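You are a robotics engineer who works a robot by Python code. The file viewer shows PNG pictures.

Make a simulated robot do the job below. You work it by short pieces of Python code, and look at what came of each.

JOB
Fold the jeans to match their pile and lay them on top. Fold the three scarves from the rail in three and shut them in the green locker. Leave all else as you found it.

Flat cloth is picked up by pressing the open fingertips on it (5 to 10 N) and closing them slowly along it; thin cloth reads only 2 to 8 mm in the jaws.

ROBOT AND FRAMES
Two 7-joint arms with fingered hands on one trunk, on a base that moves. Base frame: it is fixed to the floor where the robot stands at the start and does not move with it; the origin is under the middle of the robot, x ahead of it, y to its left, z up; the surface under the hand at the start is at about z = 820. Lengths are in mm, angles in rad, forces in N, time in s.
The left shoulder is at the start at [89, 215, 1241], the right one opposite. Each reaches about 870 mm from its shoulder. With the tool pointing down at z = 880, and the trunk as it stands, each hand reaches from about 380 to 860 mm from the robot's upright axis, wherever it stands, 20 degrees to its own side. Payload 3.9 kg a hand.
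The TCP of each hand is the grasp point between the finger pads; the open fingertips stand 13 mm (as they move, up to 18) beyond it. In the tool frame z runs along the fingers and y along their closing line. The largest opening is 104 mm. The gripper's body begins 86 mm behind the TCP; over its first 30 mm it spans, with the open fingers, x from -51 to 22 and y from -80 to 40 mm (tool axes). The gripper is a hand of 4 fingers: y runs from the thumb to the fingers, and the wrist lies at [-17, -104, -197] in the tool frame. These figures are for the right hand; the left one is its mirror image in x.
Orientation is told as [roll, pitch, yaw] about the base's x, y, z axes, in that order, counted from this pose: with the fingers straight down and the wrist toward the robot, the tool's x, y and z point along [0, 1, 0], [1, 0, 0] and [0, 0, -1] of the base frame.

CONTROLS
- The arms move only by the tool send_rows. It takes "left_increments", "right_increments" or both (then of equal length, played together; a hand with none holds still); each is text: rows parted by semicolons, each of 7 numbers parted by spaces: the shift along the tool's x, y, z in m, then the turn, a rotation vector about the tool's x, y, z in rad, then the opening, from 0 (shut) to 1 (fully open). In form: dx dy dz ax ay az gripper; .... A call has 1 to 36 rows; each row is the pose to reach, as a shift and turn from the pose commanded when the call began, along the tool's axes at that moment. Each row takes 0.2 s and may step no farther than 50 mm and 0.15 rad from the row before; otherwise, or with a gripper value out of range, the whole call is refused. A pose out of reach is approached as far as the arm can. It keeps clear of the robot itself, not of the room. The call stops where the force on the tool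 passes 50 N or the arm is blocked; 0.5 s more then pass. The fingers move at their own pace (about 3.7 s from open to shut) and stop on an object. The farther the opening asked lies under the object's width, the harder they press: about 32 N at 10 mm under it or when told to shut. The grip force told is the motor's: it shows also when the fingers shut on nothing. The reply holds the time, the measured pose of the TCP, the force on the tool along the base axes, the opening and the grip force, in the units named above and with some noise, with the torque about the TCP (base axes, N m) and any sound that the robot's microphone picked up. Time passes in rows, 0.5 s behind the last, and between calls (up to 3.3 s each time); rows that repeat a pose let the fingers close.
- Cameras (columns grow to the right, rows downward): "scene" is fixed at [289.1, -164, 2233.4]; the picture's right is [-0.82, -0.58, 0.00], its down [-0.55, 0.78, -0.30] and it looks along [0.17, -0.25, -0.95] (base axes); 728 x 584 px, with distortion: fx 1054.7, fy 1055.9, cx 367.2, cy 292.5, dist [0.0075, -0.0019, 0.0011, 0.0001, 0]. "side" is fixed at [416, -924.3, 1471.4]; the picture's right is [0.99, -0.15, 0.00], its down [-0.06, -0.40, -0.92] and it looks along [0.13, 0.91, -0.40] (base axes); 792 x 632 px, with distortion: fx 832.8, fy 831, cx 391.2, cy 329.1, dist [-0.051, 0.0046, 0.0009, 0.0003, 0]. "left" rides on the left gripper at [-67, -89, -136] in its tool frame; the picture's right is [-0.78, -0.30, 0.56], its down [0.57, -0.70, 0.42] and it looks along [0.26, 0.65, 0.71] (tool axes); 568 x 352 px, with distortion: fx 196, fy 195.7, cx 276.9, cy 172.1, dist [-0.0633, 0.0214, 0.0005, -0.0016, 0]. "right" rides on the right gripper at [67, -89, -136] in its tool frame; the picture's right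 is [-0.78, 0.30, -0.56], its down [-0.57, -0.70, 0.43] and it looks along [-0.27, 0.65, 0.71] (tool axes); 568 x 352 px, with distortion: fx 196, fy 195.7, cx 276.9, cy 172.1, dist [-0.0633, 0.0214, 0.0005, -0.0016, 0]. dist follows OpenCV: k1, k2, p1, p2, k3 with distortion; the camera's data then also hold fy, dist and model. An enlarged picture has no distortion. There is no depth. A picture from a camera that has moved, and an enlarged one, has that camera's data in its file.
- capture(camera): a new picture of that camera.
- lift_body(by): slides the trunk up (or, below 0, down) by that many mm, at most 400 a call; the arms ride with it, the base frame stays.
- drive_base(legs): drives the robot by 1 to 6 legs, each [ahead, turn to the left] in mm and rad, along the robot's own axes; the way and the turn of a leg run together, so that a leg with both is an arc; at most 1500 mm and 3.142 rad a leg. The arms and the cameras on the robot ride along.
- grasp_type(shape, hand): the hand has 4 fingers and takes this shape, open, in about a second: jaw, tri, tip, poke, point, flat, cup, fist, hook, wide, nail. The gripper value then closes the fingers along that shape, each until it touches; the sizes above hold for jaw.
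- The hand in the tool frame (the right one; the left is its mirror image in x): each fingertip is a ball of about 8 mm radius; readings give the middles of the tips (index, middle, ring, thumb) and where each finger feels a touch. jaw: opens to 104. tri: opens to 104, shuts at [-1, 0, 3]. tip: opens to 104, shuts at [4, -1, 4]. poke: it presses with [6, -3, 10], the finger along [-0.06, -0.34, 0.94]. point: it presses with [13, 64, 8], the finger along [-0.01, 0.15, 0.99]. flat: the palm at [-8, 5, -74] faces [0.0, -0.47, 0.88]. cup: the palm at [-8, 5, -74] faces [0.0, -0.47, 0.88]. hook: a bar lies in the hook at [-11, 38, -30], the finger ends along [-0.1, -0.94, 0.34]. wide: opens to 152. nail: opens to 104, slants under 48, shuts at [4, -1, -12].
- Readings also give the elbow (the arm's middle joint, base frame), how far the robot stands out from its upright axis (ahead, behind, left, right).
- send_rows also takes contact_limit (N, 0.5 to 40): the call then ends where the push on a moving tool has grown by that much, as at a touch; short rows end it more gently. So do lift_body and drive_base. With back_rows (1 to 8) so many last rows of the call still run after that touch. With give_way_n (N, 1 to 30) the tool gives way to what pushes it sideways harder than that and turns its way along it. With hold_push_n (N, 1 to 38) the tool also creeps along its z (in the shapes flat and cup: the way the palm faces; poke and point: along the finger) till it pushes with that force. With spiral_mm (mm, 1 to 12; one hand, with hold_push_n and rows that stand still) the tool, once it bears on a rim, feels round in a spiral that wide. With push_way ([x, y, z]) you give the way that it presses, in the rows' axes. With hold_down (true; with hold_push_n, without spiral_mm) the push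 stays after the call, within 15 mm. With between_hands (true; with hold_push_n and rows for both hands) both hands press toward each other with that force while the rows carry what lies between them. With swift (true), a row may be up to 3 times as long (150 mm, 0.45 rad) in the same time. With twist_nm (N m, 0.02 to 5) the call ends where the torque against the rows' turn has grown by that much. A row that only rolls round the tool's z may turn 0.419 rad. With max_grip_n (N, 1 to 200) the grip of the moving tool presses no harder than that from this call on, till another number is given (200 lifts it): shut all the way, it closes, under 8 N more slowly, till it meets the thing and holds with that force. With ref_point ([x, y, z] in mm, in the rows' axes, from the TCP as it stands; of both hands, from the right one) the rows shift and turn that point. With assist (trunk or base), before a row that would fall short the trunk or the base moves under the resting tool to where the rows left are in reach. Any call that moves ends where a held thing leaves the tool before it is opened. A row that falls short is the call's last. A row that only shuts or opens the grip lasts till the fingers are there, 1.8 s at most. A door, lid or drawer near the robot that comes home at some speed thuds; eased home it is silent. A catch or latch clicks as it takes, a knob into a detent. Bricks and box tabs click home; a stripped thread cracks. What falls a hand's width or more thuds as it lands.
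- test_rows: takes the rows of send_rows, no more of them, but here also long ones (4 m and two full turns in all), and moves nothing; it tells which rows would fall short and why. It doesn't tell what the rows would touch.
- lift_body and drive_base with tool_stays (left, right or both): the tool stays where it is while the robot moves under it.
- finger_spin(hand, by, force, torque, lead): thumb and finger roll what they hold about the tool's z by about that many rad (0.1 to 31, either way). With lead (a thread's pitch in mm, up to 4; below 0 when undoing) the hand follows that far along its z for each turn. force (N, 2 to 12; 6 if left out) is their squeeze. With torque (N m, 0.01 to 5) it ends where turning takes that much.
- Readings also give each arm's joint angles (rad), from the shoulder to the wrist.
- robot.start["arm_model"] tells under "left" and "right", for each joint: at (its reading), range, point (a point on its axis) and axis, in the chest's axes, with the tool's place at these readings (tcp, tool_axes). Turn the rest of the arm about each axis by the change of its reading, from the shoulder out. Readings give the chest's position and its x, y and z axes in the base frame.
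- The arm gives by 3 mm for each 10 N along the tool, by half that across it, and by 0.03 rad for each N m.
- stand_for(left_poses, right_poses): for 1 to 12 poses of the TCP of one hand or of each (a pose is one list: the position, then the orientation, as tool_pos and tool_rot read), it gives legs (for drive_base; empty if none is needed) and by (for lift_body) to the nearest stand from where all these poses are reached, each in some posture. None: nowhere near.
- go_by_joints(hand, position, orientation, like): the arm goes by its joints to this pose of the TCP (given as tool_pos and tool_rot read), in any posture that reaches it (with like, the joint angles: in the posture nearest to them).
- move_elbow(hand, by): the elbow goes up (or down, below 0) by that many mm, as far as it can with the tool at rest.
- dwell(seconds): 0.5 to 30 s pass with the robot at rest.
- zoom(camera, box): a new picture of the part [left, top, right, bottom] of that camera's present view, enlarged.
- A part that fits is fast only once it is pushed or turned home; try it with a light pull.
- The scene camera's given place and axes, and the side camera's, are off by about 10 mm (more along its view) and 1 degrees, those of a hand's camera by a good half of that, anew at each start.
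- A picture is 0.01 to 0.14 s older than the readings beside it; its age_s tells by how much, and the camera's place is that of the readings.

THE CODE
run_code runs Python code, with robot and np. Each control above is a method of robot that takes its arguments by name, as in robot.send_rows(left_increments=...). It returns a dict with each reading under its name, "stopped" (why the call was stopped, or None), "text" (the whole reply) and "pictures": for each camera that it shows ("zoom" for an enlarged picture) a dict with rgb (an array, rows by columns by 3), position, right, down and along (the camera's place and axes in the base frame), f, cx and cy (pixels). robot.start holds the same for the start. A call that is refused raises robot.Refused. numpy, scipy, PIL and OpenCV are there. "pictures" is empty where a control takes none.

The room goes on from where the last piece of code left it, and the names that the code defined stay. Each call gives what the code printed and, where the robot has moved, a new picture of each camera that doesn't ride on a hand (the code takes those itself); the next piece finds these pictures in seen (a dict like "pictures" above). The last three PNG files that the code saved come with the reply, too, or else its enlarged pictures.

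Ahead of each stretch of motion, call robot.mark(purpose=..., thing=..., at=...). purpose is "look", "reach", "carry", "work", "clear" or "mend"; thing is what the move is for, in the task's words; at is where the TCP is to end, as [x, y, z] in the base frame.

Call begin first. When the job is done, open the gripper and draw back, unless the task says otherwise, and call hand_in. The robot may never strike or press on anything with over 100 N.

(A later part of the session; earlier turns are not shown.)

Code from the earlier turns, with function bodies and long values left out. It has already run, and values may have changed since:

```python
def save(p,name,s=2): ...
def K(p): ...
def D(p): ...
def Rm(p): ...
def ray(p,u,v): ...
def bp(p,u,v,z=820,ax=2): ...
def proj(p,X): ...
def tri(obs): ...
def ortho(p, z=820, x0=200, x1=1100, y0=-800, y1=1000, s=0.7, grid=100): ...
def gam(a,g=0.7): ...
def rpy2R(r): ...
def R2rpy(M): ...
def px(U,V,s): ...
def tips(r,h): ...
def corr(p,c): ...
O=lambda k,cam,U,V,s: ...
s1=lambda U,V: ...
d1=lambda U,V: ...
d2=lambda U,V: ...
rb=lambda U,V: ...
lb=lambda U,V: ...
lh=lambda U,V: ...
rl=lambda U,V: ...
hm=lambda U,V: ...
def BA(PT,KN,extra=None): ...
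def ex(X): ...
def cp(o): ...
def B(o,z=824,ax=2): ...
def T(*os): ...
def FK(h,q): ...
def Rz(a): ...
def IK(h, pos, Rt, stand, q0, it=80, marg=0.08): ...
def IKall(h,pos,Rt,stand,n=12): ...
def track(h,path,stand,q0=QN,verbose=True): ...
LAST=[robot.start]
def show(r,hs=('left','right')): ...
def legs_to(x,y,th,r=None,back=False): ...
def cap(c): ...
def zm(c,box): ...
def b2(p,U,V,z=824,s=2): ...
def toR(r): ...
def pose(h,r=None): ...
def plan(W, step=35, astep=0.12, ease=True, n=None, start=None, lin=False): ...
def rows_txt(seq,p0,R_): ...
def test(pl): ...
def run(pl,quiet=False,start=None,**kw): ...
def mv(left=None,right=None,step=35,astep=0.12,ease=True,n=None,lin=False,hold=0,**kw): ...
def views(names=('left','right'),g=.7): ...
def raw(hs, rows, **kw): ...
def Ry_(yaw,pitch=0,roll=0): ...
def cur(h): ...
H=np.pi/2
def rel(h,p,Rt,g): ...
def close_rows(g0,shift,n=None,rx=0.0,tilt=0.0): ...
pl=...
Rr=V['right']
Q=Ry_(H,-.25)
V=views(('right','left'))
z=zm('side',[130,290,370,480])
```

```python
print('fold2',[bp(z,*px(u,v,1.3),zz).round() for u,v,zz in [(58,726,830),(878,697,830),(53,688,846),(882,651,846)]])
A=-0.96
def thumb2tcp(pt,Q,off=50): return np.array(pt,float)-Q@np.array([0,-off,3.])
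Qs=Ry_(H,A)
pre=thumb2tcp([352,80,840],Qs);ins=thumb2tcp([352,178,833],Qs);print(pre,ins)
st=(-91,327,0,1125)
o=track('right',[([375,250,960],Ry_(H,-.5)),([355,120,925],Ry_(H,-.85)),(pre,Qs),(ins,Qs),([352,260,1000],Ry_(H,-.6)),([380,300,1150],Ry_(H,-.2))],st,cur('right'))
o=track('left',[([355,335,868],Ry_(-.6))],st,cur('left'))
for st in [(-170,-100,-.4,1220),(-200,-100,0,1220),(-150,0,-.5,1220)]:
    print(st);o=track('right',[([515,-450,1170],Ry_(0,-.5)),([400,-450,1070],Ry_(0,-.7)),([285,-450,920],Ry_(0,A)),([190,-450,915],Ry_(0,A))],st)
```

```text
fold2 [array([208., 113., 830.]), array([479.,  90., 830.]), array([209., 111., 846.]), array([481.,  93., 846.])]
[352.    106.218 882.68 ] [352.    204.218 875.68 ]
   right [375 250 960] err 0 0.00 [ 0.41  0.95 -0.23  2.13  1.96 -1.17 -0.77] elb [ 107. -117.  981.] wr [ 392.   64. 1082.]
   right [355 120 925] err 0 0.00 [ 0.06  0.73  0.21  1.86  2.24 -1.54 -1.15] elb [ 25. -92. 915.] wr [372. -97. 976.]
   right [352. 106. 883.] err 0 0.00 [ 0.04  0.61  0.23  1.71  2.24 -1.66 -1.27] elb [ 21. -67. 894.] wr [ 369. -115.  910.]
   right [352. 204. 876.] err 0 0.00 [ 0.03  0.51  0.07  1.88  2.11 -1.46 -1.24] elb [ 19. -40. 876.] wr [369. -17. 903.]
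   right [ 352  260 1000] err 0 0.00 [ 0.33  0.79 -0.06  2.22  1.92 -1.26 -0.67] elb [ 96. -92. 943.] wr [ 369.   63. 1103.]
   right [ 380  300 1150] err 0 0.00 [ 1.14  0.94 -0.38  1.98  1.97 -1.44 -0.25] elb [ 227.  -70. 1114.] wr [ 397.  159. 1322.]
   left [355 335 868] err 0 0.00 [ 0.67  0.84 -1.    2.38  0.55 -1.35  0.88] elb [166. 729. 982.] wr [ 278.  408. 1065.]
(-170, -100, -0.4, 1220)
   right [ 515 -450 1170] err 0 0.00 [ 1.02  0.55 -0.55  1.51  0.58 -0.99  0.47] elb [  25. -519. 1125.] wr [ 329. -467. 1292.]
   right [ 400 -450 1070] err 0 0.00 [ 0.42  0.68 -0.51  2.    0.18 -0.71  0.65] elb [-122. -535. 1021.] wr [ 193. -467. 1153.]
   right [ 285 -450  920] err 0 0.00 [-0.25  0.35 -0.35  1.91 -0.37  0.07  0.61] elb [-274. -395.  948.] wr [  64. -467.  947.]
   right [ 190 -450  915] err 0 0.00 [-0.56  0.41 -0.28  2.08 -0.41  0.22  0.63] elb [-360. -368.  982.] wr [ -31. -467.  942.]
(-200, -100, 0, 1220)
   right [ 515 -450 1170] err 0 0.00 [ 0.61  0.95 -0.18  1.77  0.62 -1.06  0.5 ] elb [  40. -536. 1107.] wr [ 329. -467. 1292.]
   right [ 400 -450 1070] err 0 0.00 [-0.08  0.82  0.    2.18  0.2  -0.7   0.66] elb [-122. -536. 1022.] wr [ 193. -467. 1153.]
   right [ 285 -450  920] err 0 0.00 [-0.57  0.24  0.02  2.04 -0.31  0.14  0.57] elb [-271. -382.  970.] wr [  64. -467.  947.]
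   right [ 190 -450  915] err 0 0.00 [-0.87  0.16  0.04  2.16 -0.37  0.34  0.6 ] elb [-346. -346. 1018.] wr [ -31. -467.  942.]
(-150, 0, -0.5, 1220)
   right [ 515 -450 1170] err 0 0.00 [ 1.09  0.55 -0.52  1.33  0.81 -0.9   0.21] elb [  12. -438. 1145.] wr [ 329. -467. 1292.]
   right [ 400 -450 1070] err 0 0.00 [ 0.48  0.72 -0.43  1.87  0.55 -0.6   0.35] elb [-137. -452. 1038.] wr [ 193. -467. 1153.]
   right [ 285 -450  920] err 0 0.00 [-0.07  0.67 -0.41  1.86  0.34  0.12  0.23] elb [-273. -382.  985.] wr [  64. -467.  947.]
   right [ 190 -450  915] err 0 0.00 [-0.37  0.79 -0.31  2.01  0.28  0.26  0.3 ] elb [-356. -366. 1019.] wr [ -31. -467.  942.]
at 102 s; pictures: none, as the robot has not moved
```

```python
robot.mark(purpose='reach',thing='jeans',at=[352,195,875])
pre=thumb2tcp([352,70,848],Qs)
pl=plan({'right':[([378,290,945],Ry_(H,-.45),.8),([356,130,925],Ry_(H,-.8),.8),(pre,Qs,.8)],'left':[([425,580,940],Ry_(-.5),.6),([385,440,925],Ry_(-.55),.6),([360,345,885],Ry_(-.6),.6)]},step=35)
test(pl);r=run(pl)
print(tips(r,'right').round(),r['right_fingertips'])
V=views(('right','left'))
z=zm('side',[100,290,400,560]);save(gam(z['rgb']),'z.png',1.3)
```

```text
TEST 15 every row is in reach
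left fingertips at the last pose, as now bent (base frame): [[401.0, 302.0, 882.0], [414.0, 321.0, 881.0], [429.0, 340.0, 885.0], [309.0, 380.0, 884.0]]
right fingertips at the last pose, as now bent (base frame): [[342.0, 128.0, 930.0], [364.0, 128.0, 929.0], [387.0, 125.0, 931.0], [353.0, 70.0, 848.0]]
t 105.4 stopped: None base [-91.3, 326.7, 0.001] chest [-90.3, 323.8, 1125.1]
  right [353.4, 96.5, 891.3] [0.0, -0.958, 1.574] F [-0.5, 0.0, -0.2] T [0.04, 0.0, -0.06] gap 83.3 gf 0.1 q [ 0.04  0.81  0.12  1.69  2.42 -1.55 -1.37] elb [19.8, -110.8, 930.1]
  left [358.9, 345.3, 884.5] [0.007, 0.0, -0.599] F [-0.1, -0.1, -0.1] T [0.0, -0.01, 0.0] gap 62.4 gf 0.0 q [ 0.61  0.83 -0.89  2.4   0.58 -1.41  0.8 ] elb [157.2, 726.2, 972.1]
  + left joints allow a turn about the tool's z of [4.014, -0.873]
  + right joints allow a turn about the tool's z of [1.745, -1.92]
[[342. 129. 930.]
 [363. 128. 929.]
 [387. 125. 931.]
 [353.  70. 849.]] [[11.5, 50.3, 4.2], [-10.1, 49.1, 4.1], [-34.0, 49.0, 0.4], [0.8, -50.1, 2.6]]
at 105 s; pictures: scene, side, right.png, left.png, z.png
```

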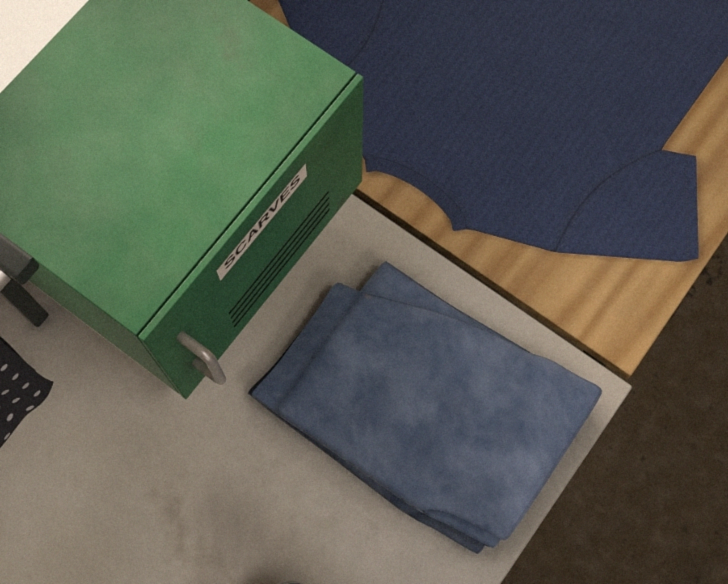

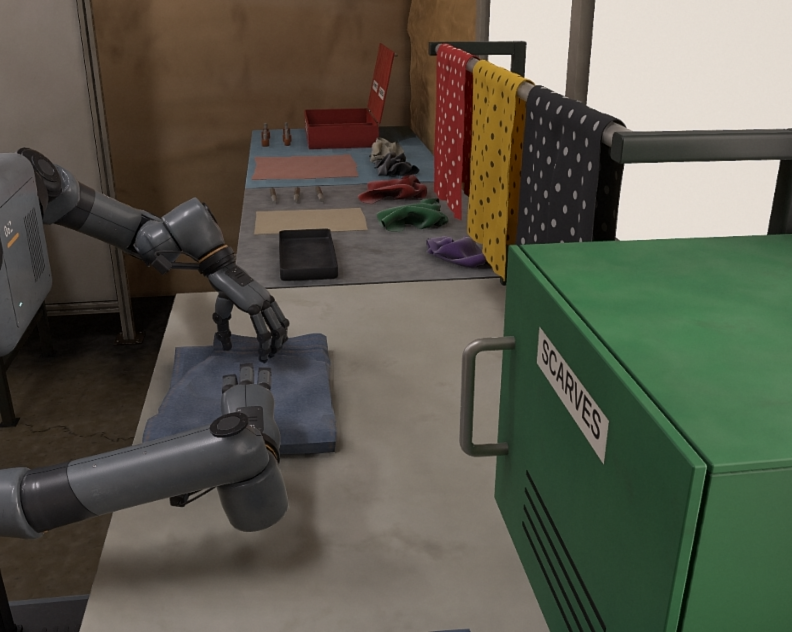

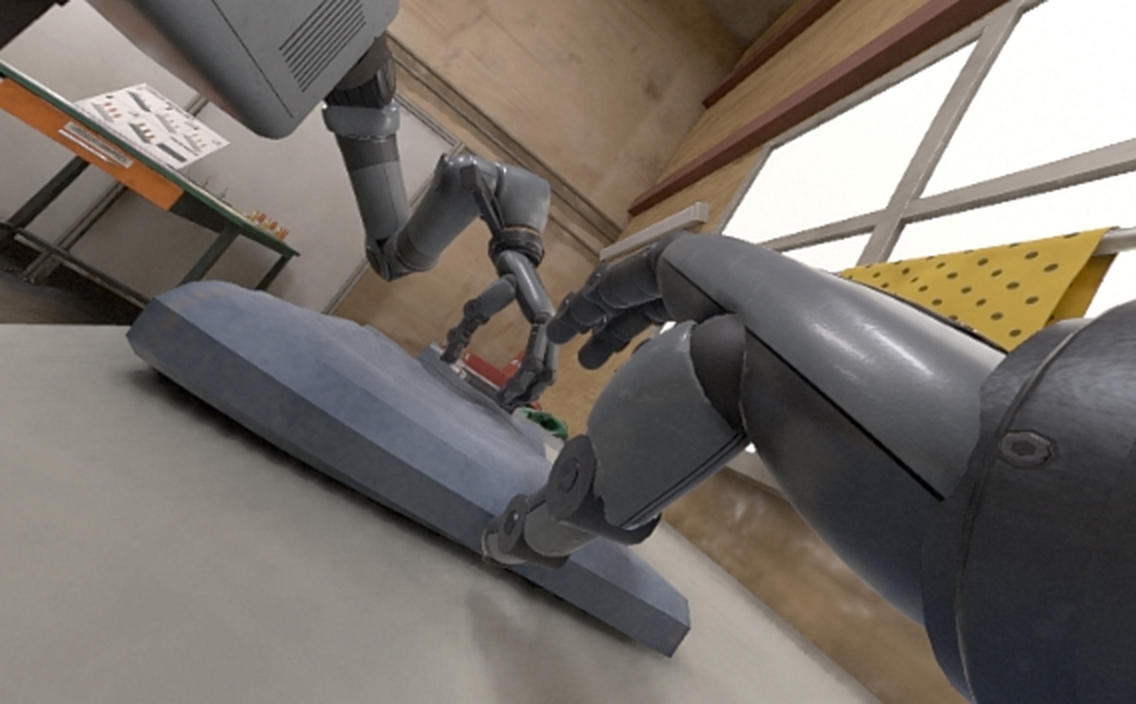

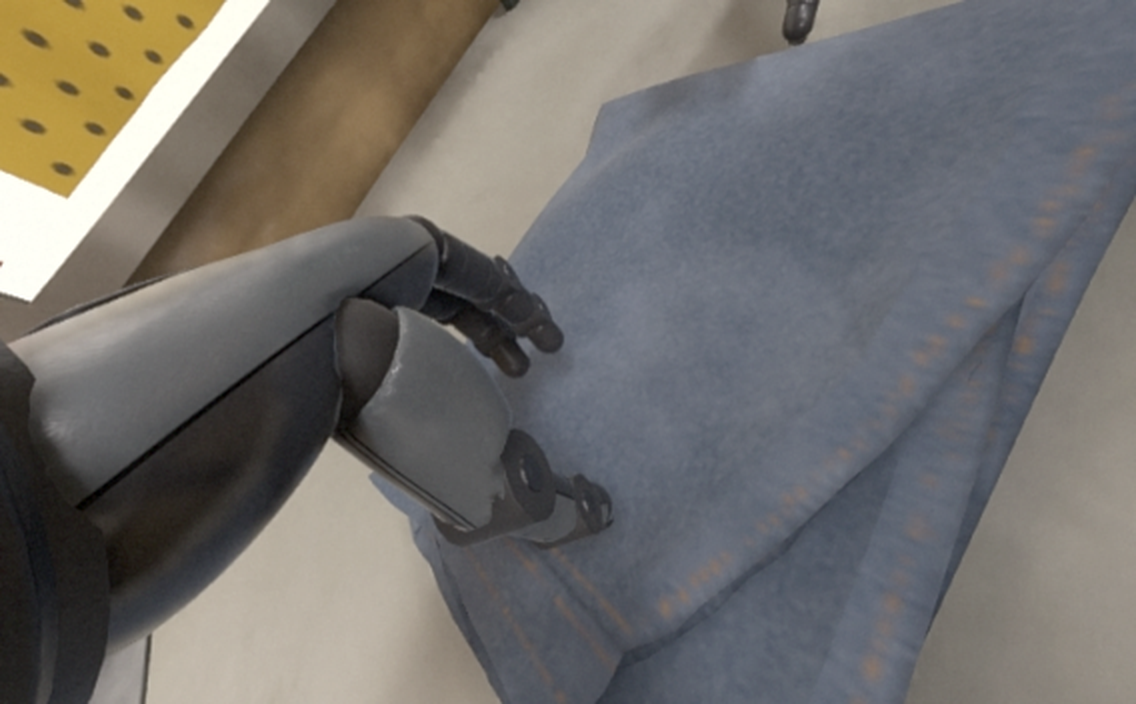

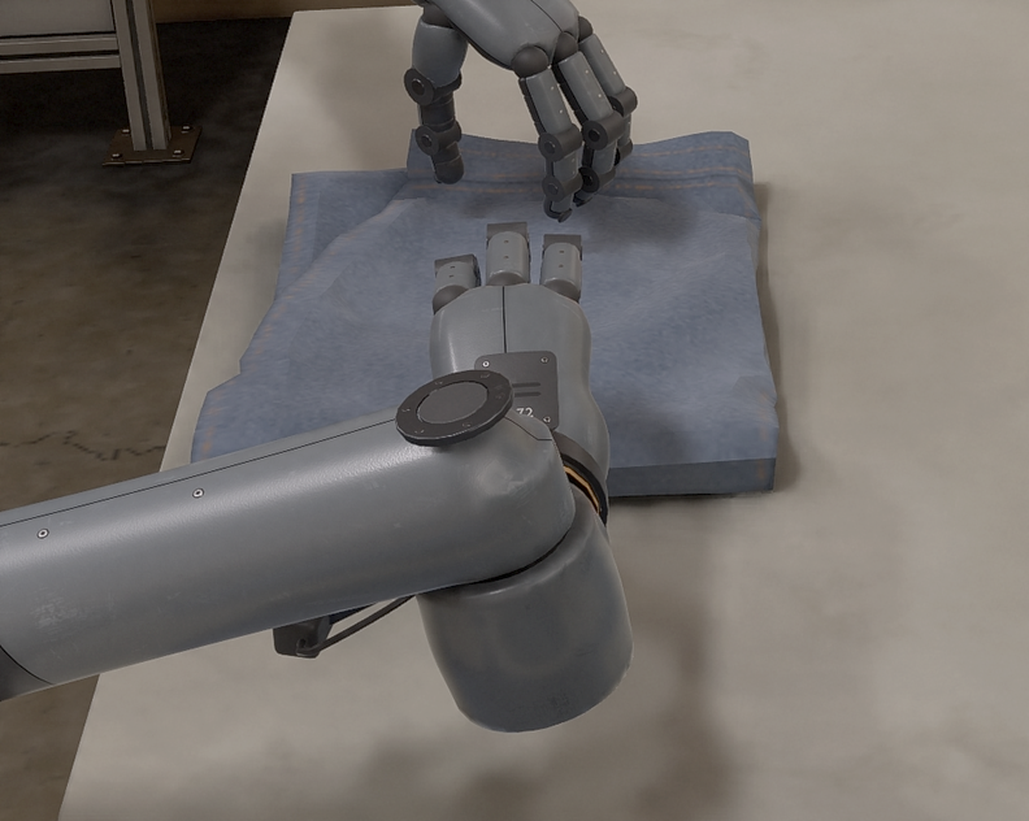

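```python
print('wrist housing bottom',[bp(z,*px(545,730,1.3),y,1).round() for y in (-150,-170,-190)])
r=raw(('left',),[[0,0,.012,0,0,0,.6],[0,0,.022,0,0,0,.6]]+[[0,0,.022,0,0,0,.6]]*6,hold_push_n=5,hold_down=True)
p,Q=pose('right')
r=mv(right=[(p+[0,3,-21],Qs,.8)],step=3,ease=False,contact_limit=2)
print(tips(r,'right').round(1))
```

```text
wrist housing bottom [array([ 375., -150.,  885.]), array([ 376., -170.,  900.]), array([ 377., -190.,  915.])]
t 107.2 stopped: None base [-91.3, 326.7, 0.001] chest [-90.7, 323.8, 1125.1]
  left [359.6, 344.9, 854.1] [0.007, -0.005, -0.601] F [-0.1, 0.0, 3.4] T [-0.02, -0.07, 0.01] gap 62.6 gf 0.1 q [ 0.56  0.82 -0.94  2.36  0.5  -1.34  0.79] elb [145.1, 727.1, 961.0]
  + left_mean force [-0.2, -0.11, 2.07]
  + left_still pressing with 5
  + right_mean force [-0.69, -0.05, -0.28]
  + left joints allow a turn about the tool's z of [4.014, -0.873]
t 109.5 stopped: stopped in row 8 (right hand): the force on the tool changed by as much as was asked; the commanded pose now lies on the row's line, as far along as the tool got base [-91.3, 326.7, 0.001] chest [-90.8, 323.8, 1125.0]
  right [353.0, 98.2, 874.4] [0.0, -0.956, 1.574] F [0.0, -0.2, 0.2] T [0.02, 0.01, 0.01] gap 80.6 gf 0.1 q [ 0.04  0.79  0.1   1.66  2.4  -1.56 -1.4 ] elb [21.0, -106.0, 925.0]
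  + left_still pressing with 5
  + right_touch [None, None, None, [3.5, -56.5, 10.8]]
  + right joints allow a turn about the tool's z of [2.443, -1.92]
  + stopped in row 8 (right hand) the force on the tool changed by as much as was asked; the commanded pose now lies on the row's line, as far along as the tool got
[[341.4 130.6 913.1]
 [363.  129.9 912.1]
 [386.9 126.9 914.2]
 [352.3  71.4 832. ]]
at 110 s; pictures: scene, side
```

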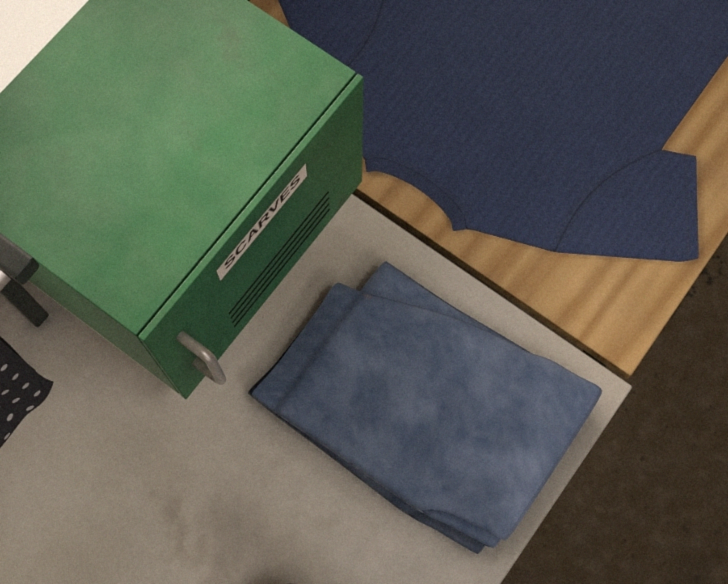

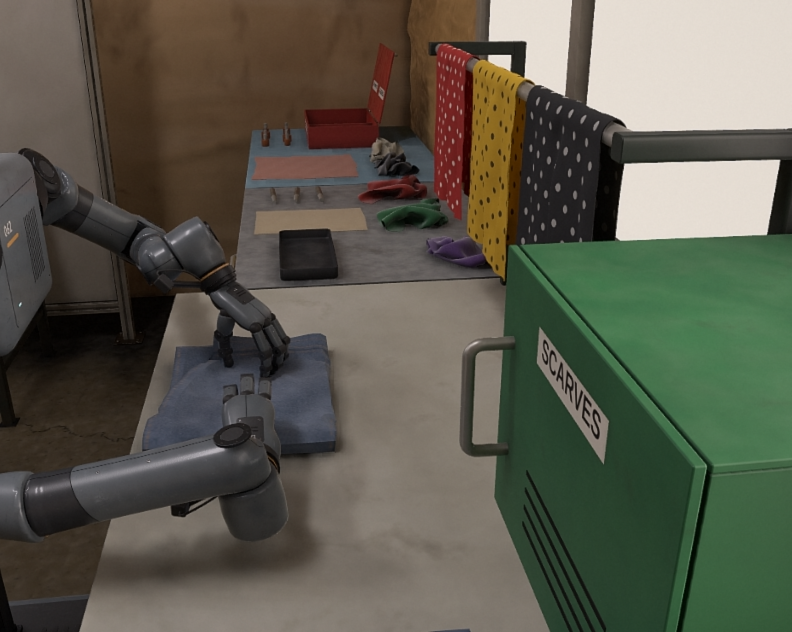

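```python
p,Q=pose('right')
r=mv(right=[(p+[0,68,0.8],Qs,.8)],step=9)
print(tips(r,'right').round(1),r['left_ft_force'])
V=views(('right','left'))
```

```text
t 113.1 stopped: None base [-91.3, 326.7, 0.001] chest [-90.6, 323.4, 1125.1]
  right [352.5, 165.6, 876.2] [0.01, -0.96, 1.565] F [-0.5, -1.9, 0.3] T [-0.05, 0.0, -0.07] gap 80.4 gf 0.1 q [ 0.04  0.72  0.02  1.81  2.32 -1.41 -1.35] elb [21.0, -90.0, 910.1]
  + left_still pressing with 5
  + right joints allow a turn about the tool's z of [1.396, -2.094]
[[341.1 197.9 915.1]
 [362.7 197.1 914. ]
 [386.7 194.1 915.9]
 [352.8 139.5 834. ]] [1.5, -1.0, 5.1]
at 114 s; pictures: scene, side, right.png, left.png
```

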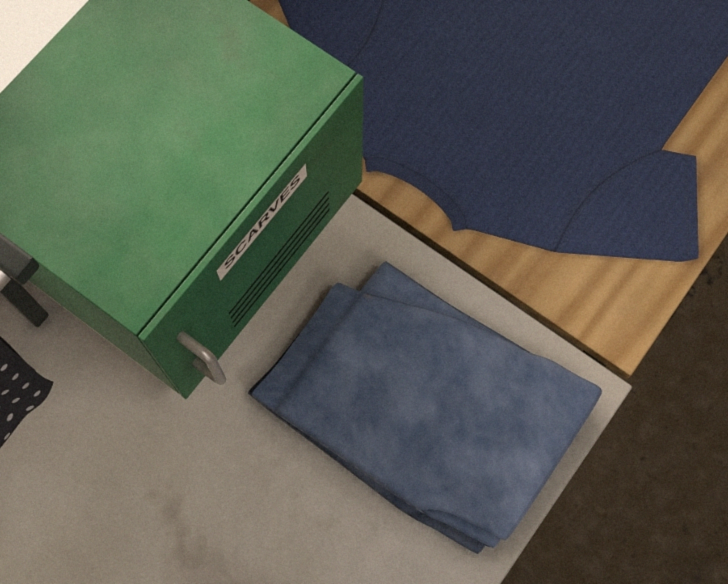

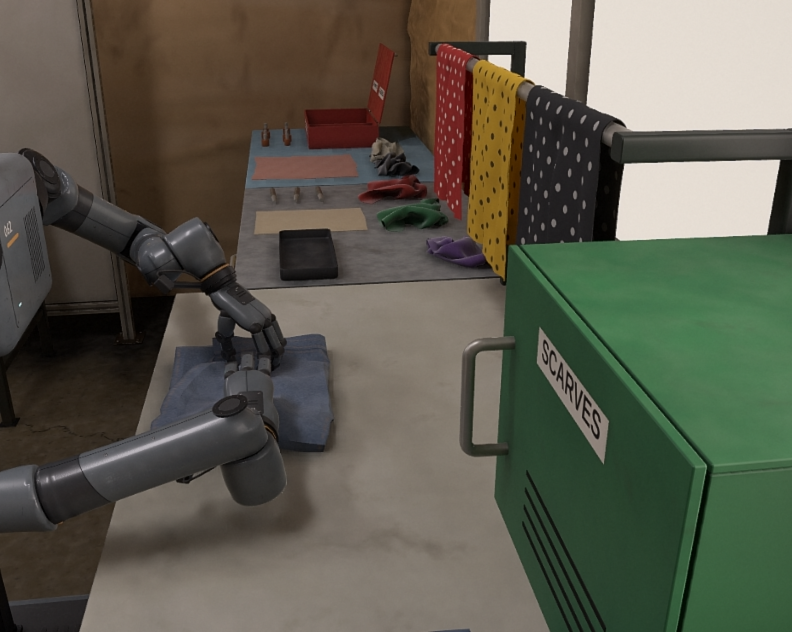

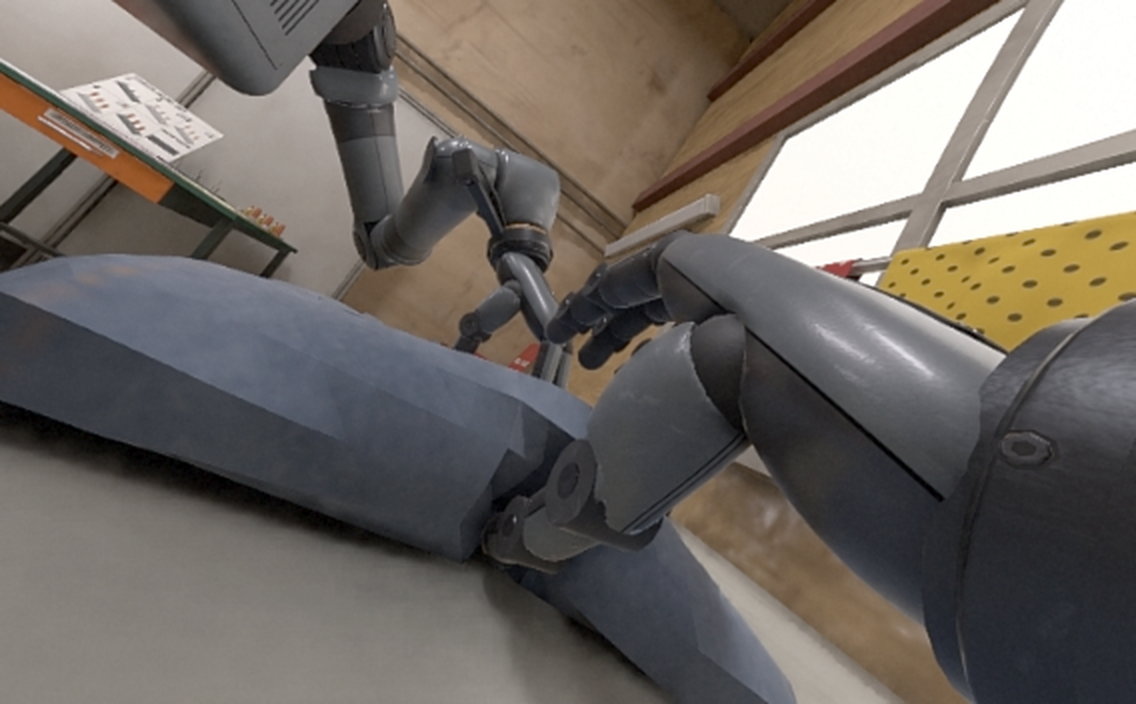

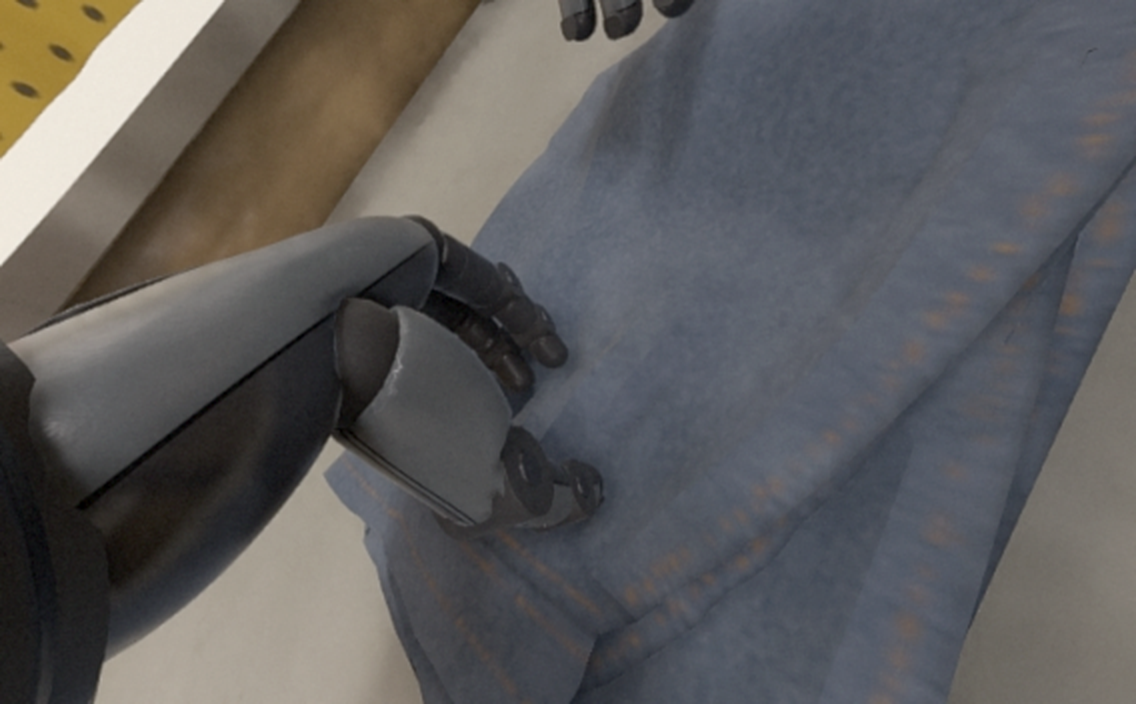

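```python
p,Q=pose('right')
r=mv(right=[(p+[0,0,18],Qs,.8),(p+[0,2,34],Qs,.8)],step=10)
V=views(('right',))
```

```text
t 115.1 stopped: None base [-91.3, 326.7, 0.001] chest [-90.5, 323.7, 1124.2]
  right [353.6, 168.3, 909.6] [-0.002, -0.965, 1.567] F [-0.6, -1.0, -1.0] T [0.0, 0.01, -0.07] gap 82.8 gf 0.0 q [ 0.04  0.76  0.05  1.88  2.35 -1.36 -1.28] elb [21.0, -99.0, 918.0]
  + left_still pressing with 5
  + right joints allow a turn about the tool's z of [1.396, -2.269]
at 115 s; pictures: scene, side, right.png
```

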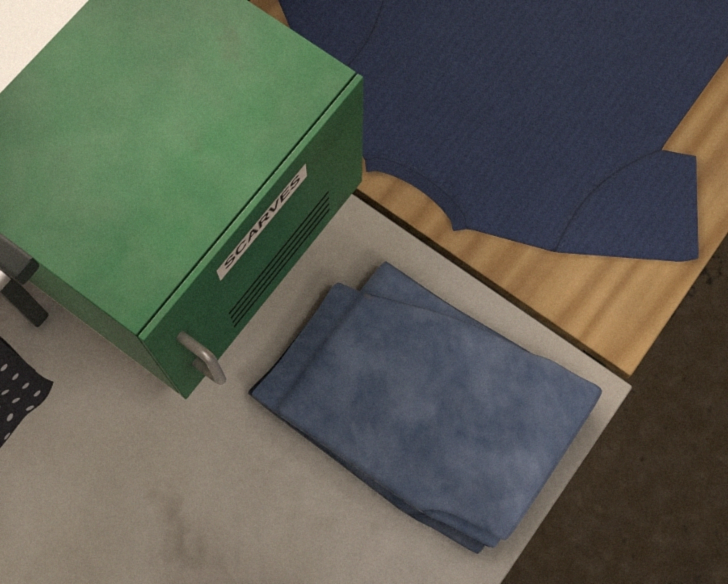

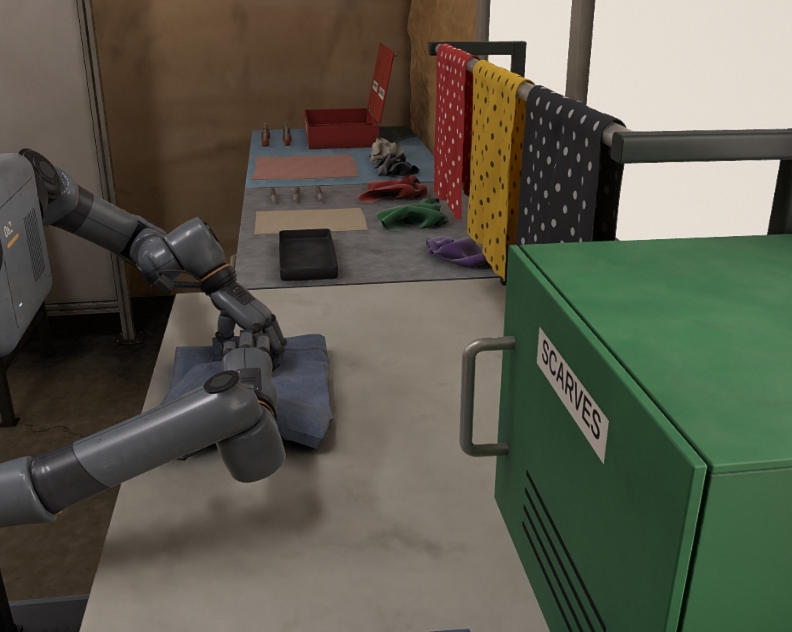

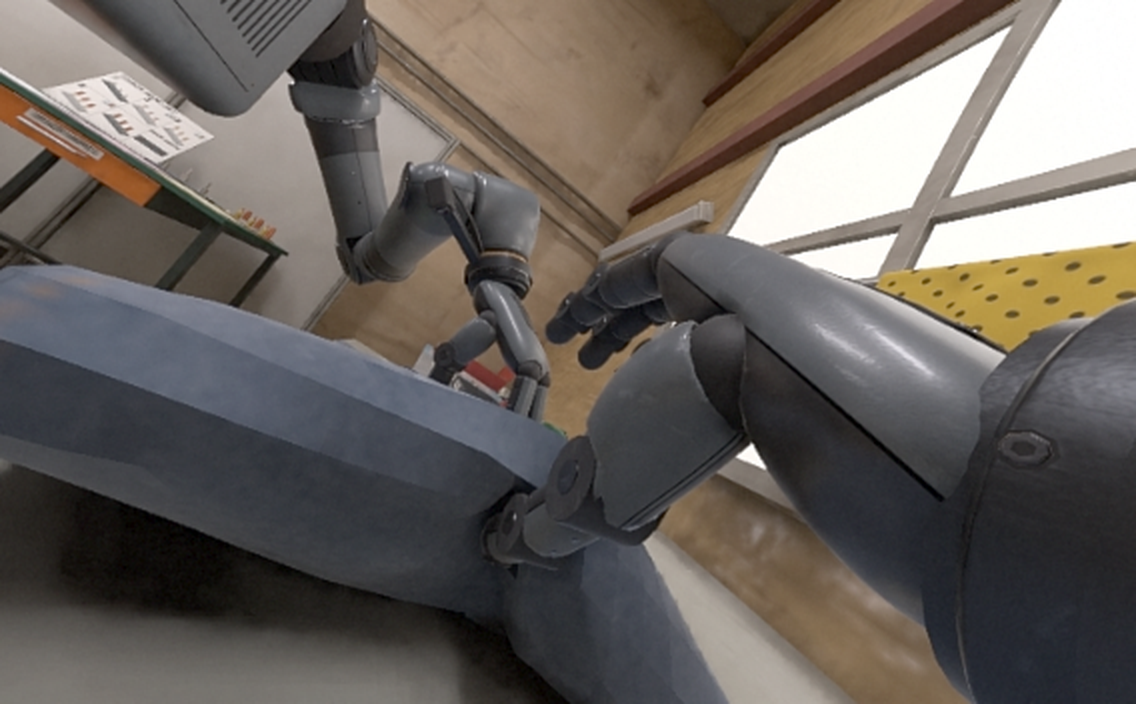

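```python
robot.mark(purpose='mend',thing='jeans',at=[350,185,885])
p,Q=pose('right')
pl=plan({'right':[([353,140,885],Qs,1),([353,108,888],Qs,1),([352,110,915],Ry_(H,-.7),1),([351,160,915],Ry_(H,-.25),1),([350,183,888],Ry_(H,0),1)],
 'left':[([360,350,885],None,.6),([365,385,915],None,.6),([380,470,950],None,.6),([395,560,975],None,.6),([400,620,985],None,.6)]},step=28)
test(pl);r=run(pl)
V=views(('right',))
z=zm('side',[100,290,400,560]);save(gam(z['rgb']),'z.png',1.3)
save(ortho(V['right'],852,x0=170,x1=560,y0=50,y1=500,s=2),'o1.png',1)
```

```text
TEST 14 every row is in reach
left fingertips at the last pose, as now bent (base frame): [[420.0, 597.0, 978.0], [431.0, 613.0, 979.0], [439.0, 634.0, 981.0], [375.0, 639.0, 979.0]]
right fingertips at the last pose, as now bent (base frame): [[338.0, 233.0, 884.0], [360.0, 232.0, 884.0], [383.0, 232.0, 888.0], [349.0, 133.0, 885.0]]
t 118.8 stopped: None base [-91.3, 326.7, 0.001] chest [-90.1, 324.1, 1126.0]
  right [349.9, 183.1, 888.3] [0.0, 0.004, 1.569] F [0.0, -0.7, -0.3] T [0.13, 0.01, 0.0] gap 103.2 gf 0.1 q [ 0.44  1.14 -0.41  2.25  1.67 -1.3  -0.62] elb [100.9, -146.0, 1024.9]
  left [401.2, 621.4, 981.3] [0.002, -0.002, -0.604] F [0.0, -0.3, 0.0] T [0.04, -0.02, 0.02] gap 61.0 gf 0.1 q [ 0.09  1.27  0.17  2.26  1.44 -1.31  0.08] elb [23.1, 825.0, 1049.9]
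  + left joints allow a turn about the tool's z of [3.316, -2.618]
  + right joints allow a turn about the tool's z of [0.698, -2.967]
at 119 s; pictures: scene, side, right.png, z.png, o1.png
```

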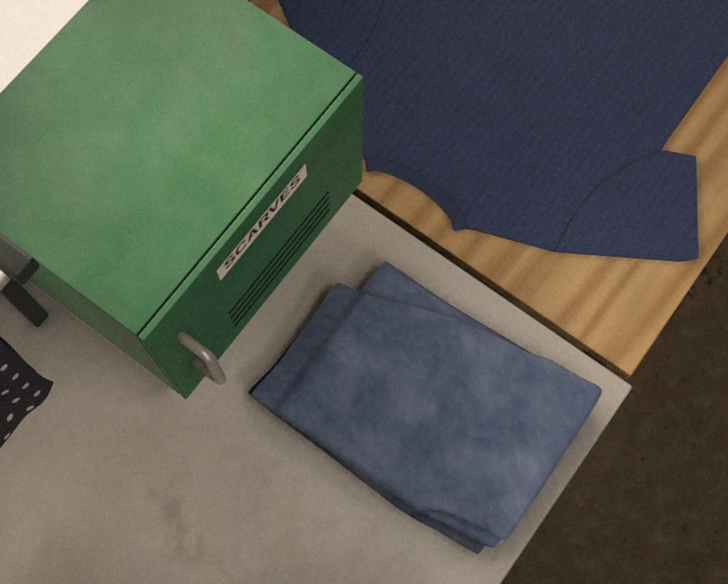

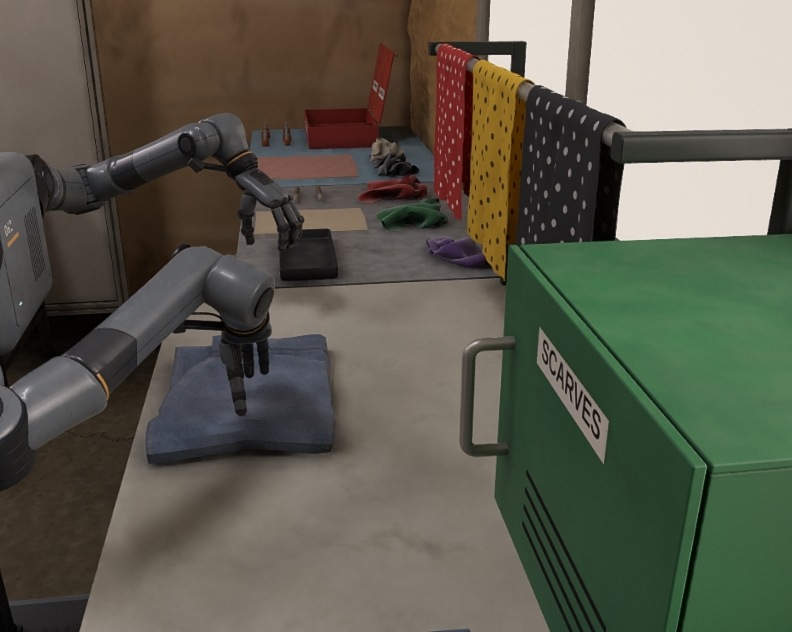

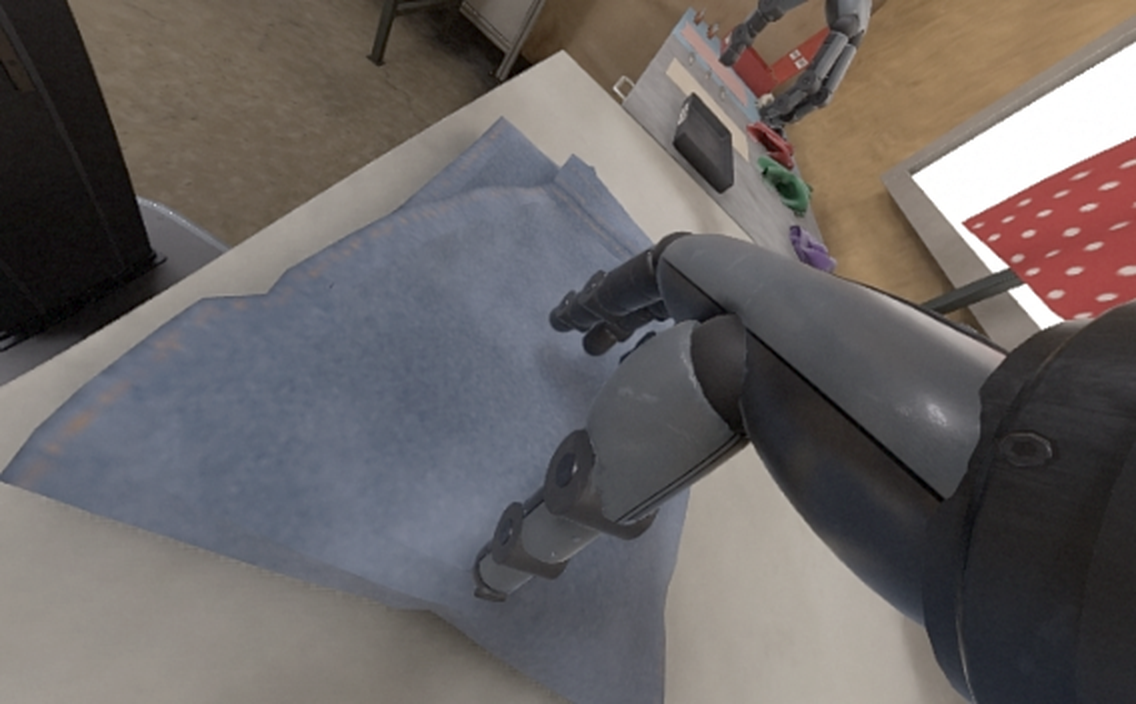

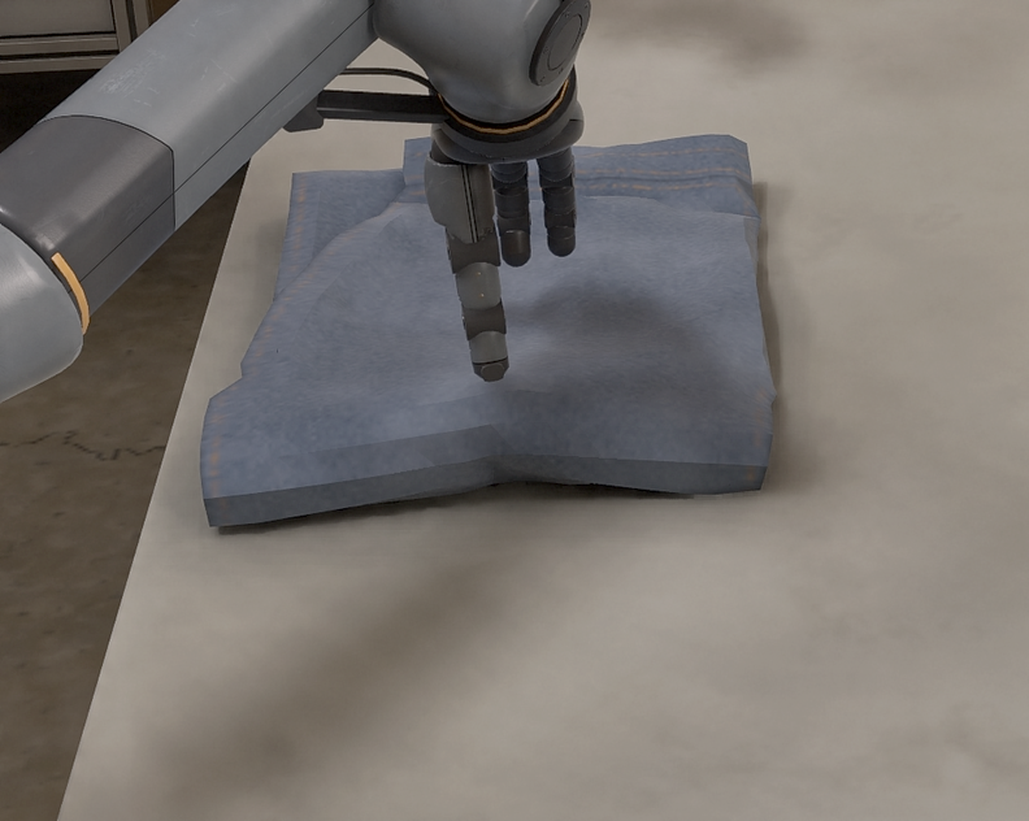

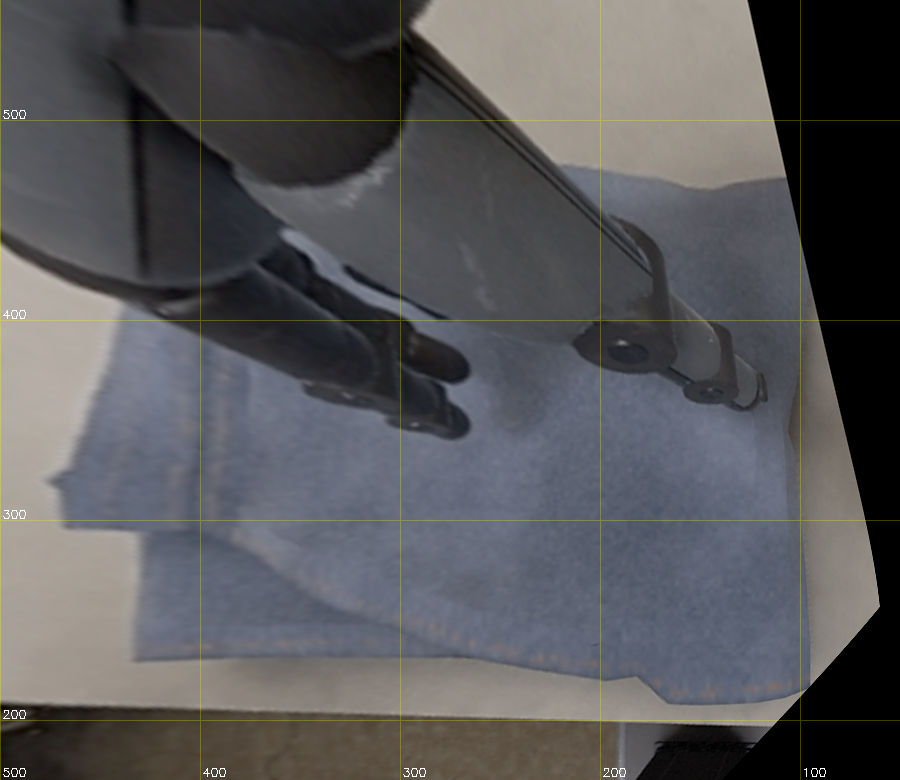

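```python
robot.mark(purpose='reach',thing='jeans',at=[348,202,850])
a=rel('right',[348,202,866],Ry_(H,-.05),1)
r=raw(('right',),[[*(np.array(a[:6])*.6),1]]+[a]*9,hold_push_n=9)
```

```text
t 121.3 stopped: None base [-91.3, 326.7, 0.001] chest [-90.9, 324.0, 1126.0]
  right [348.3, 202.6, 846.3] [-0.007, -0.049, 1.571] F [-0.1, -2.3, 6.6] T [-0.14, -0.07, 0.0] gap 96.5 gf 0.0 q [ 0.39  1.07 -0.49  2.23  1.58 -1.22 -0.66] elb [96.2, -136.9, 1002.0]
  + left_mean force [-0.05, -0.12, -0.1]
  + right_mean force [0.01, -1.52, 3.64]
  + right joints allow a turn about the tool's z of [2.094, -2.967]
at 121 s; pictures: scene, side
```

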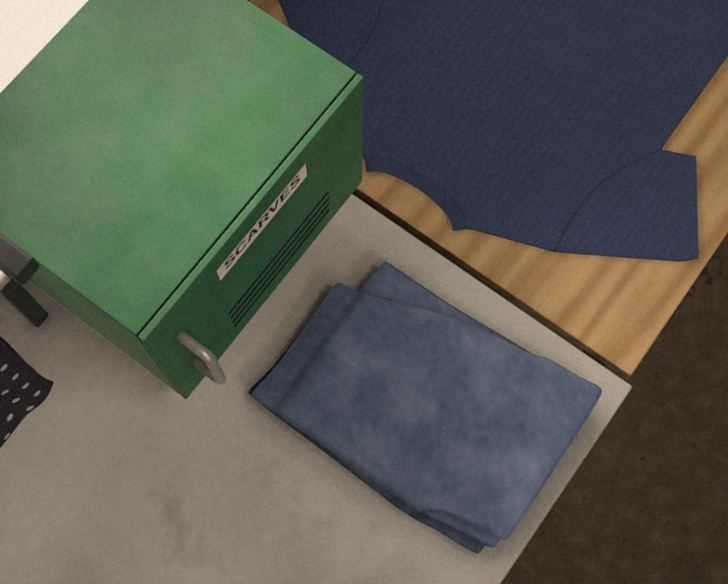

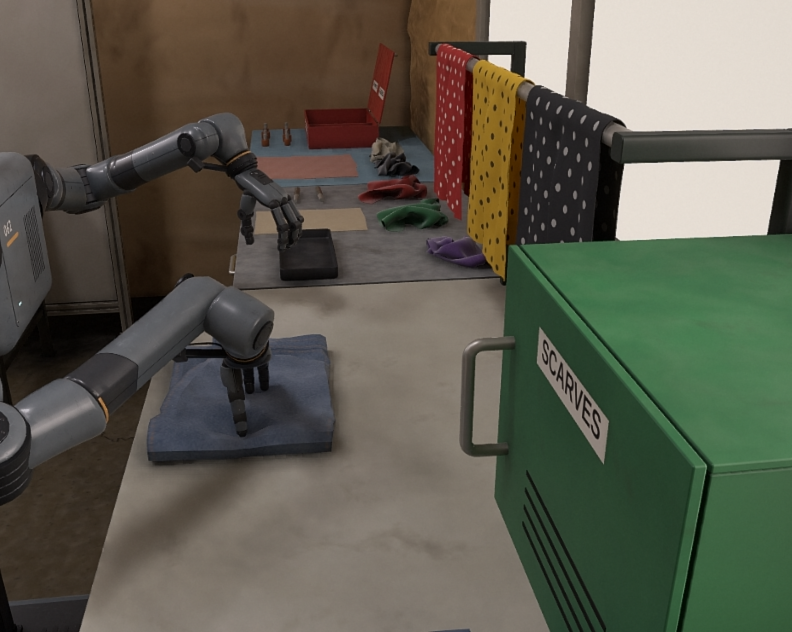

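```python
robot.mark(purpose='work',thing='jeans',at=[348,240,846])
r=raw(('right',),[[0,0,0,0,0,0,1]]*1+close_rows(1,38,rx=.02,tilt=.05),hold_push_n=10)
print(r['right_fingertips'])
V=views(('right','left'))
z=zm('side',[100,290,400,560]);save(gam(z['rgb']),'z.png',1.3)
```

```text
t 126.7 stopped: None base [-91.3, 326.7, 0.001] chest [-91.1, 323.7, 1126.0]
  right [347.7, 239.7, 848.1] [-0.001, -0.033, 1.569] F [-0.4, -4.6, 10.1] T [-0.13, -0.05, -0.02] gap 20.6 gf 32.1 q [ 0.48  0.99 -0.58  2.23  1.48 -1.23 -0.55] elb [119.1, -119.0, 990.9]
  + left_mean force [-0.19, -0.09, -0.06]
  + right_mean force [-0.64, -4.69, 10.17]
  + right joints allow a turn about the tool's z of [1.92, -2.967]
[[8.1, 17.3, 4.0], [-11.4, 18.3, 4.2], [-31.2, 18.1, 0.2], [-1.0, -19.8, 2.6]]
at 127 s; pictures: scene, side, right.png, left.png, z.png
```

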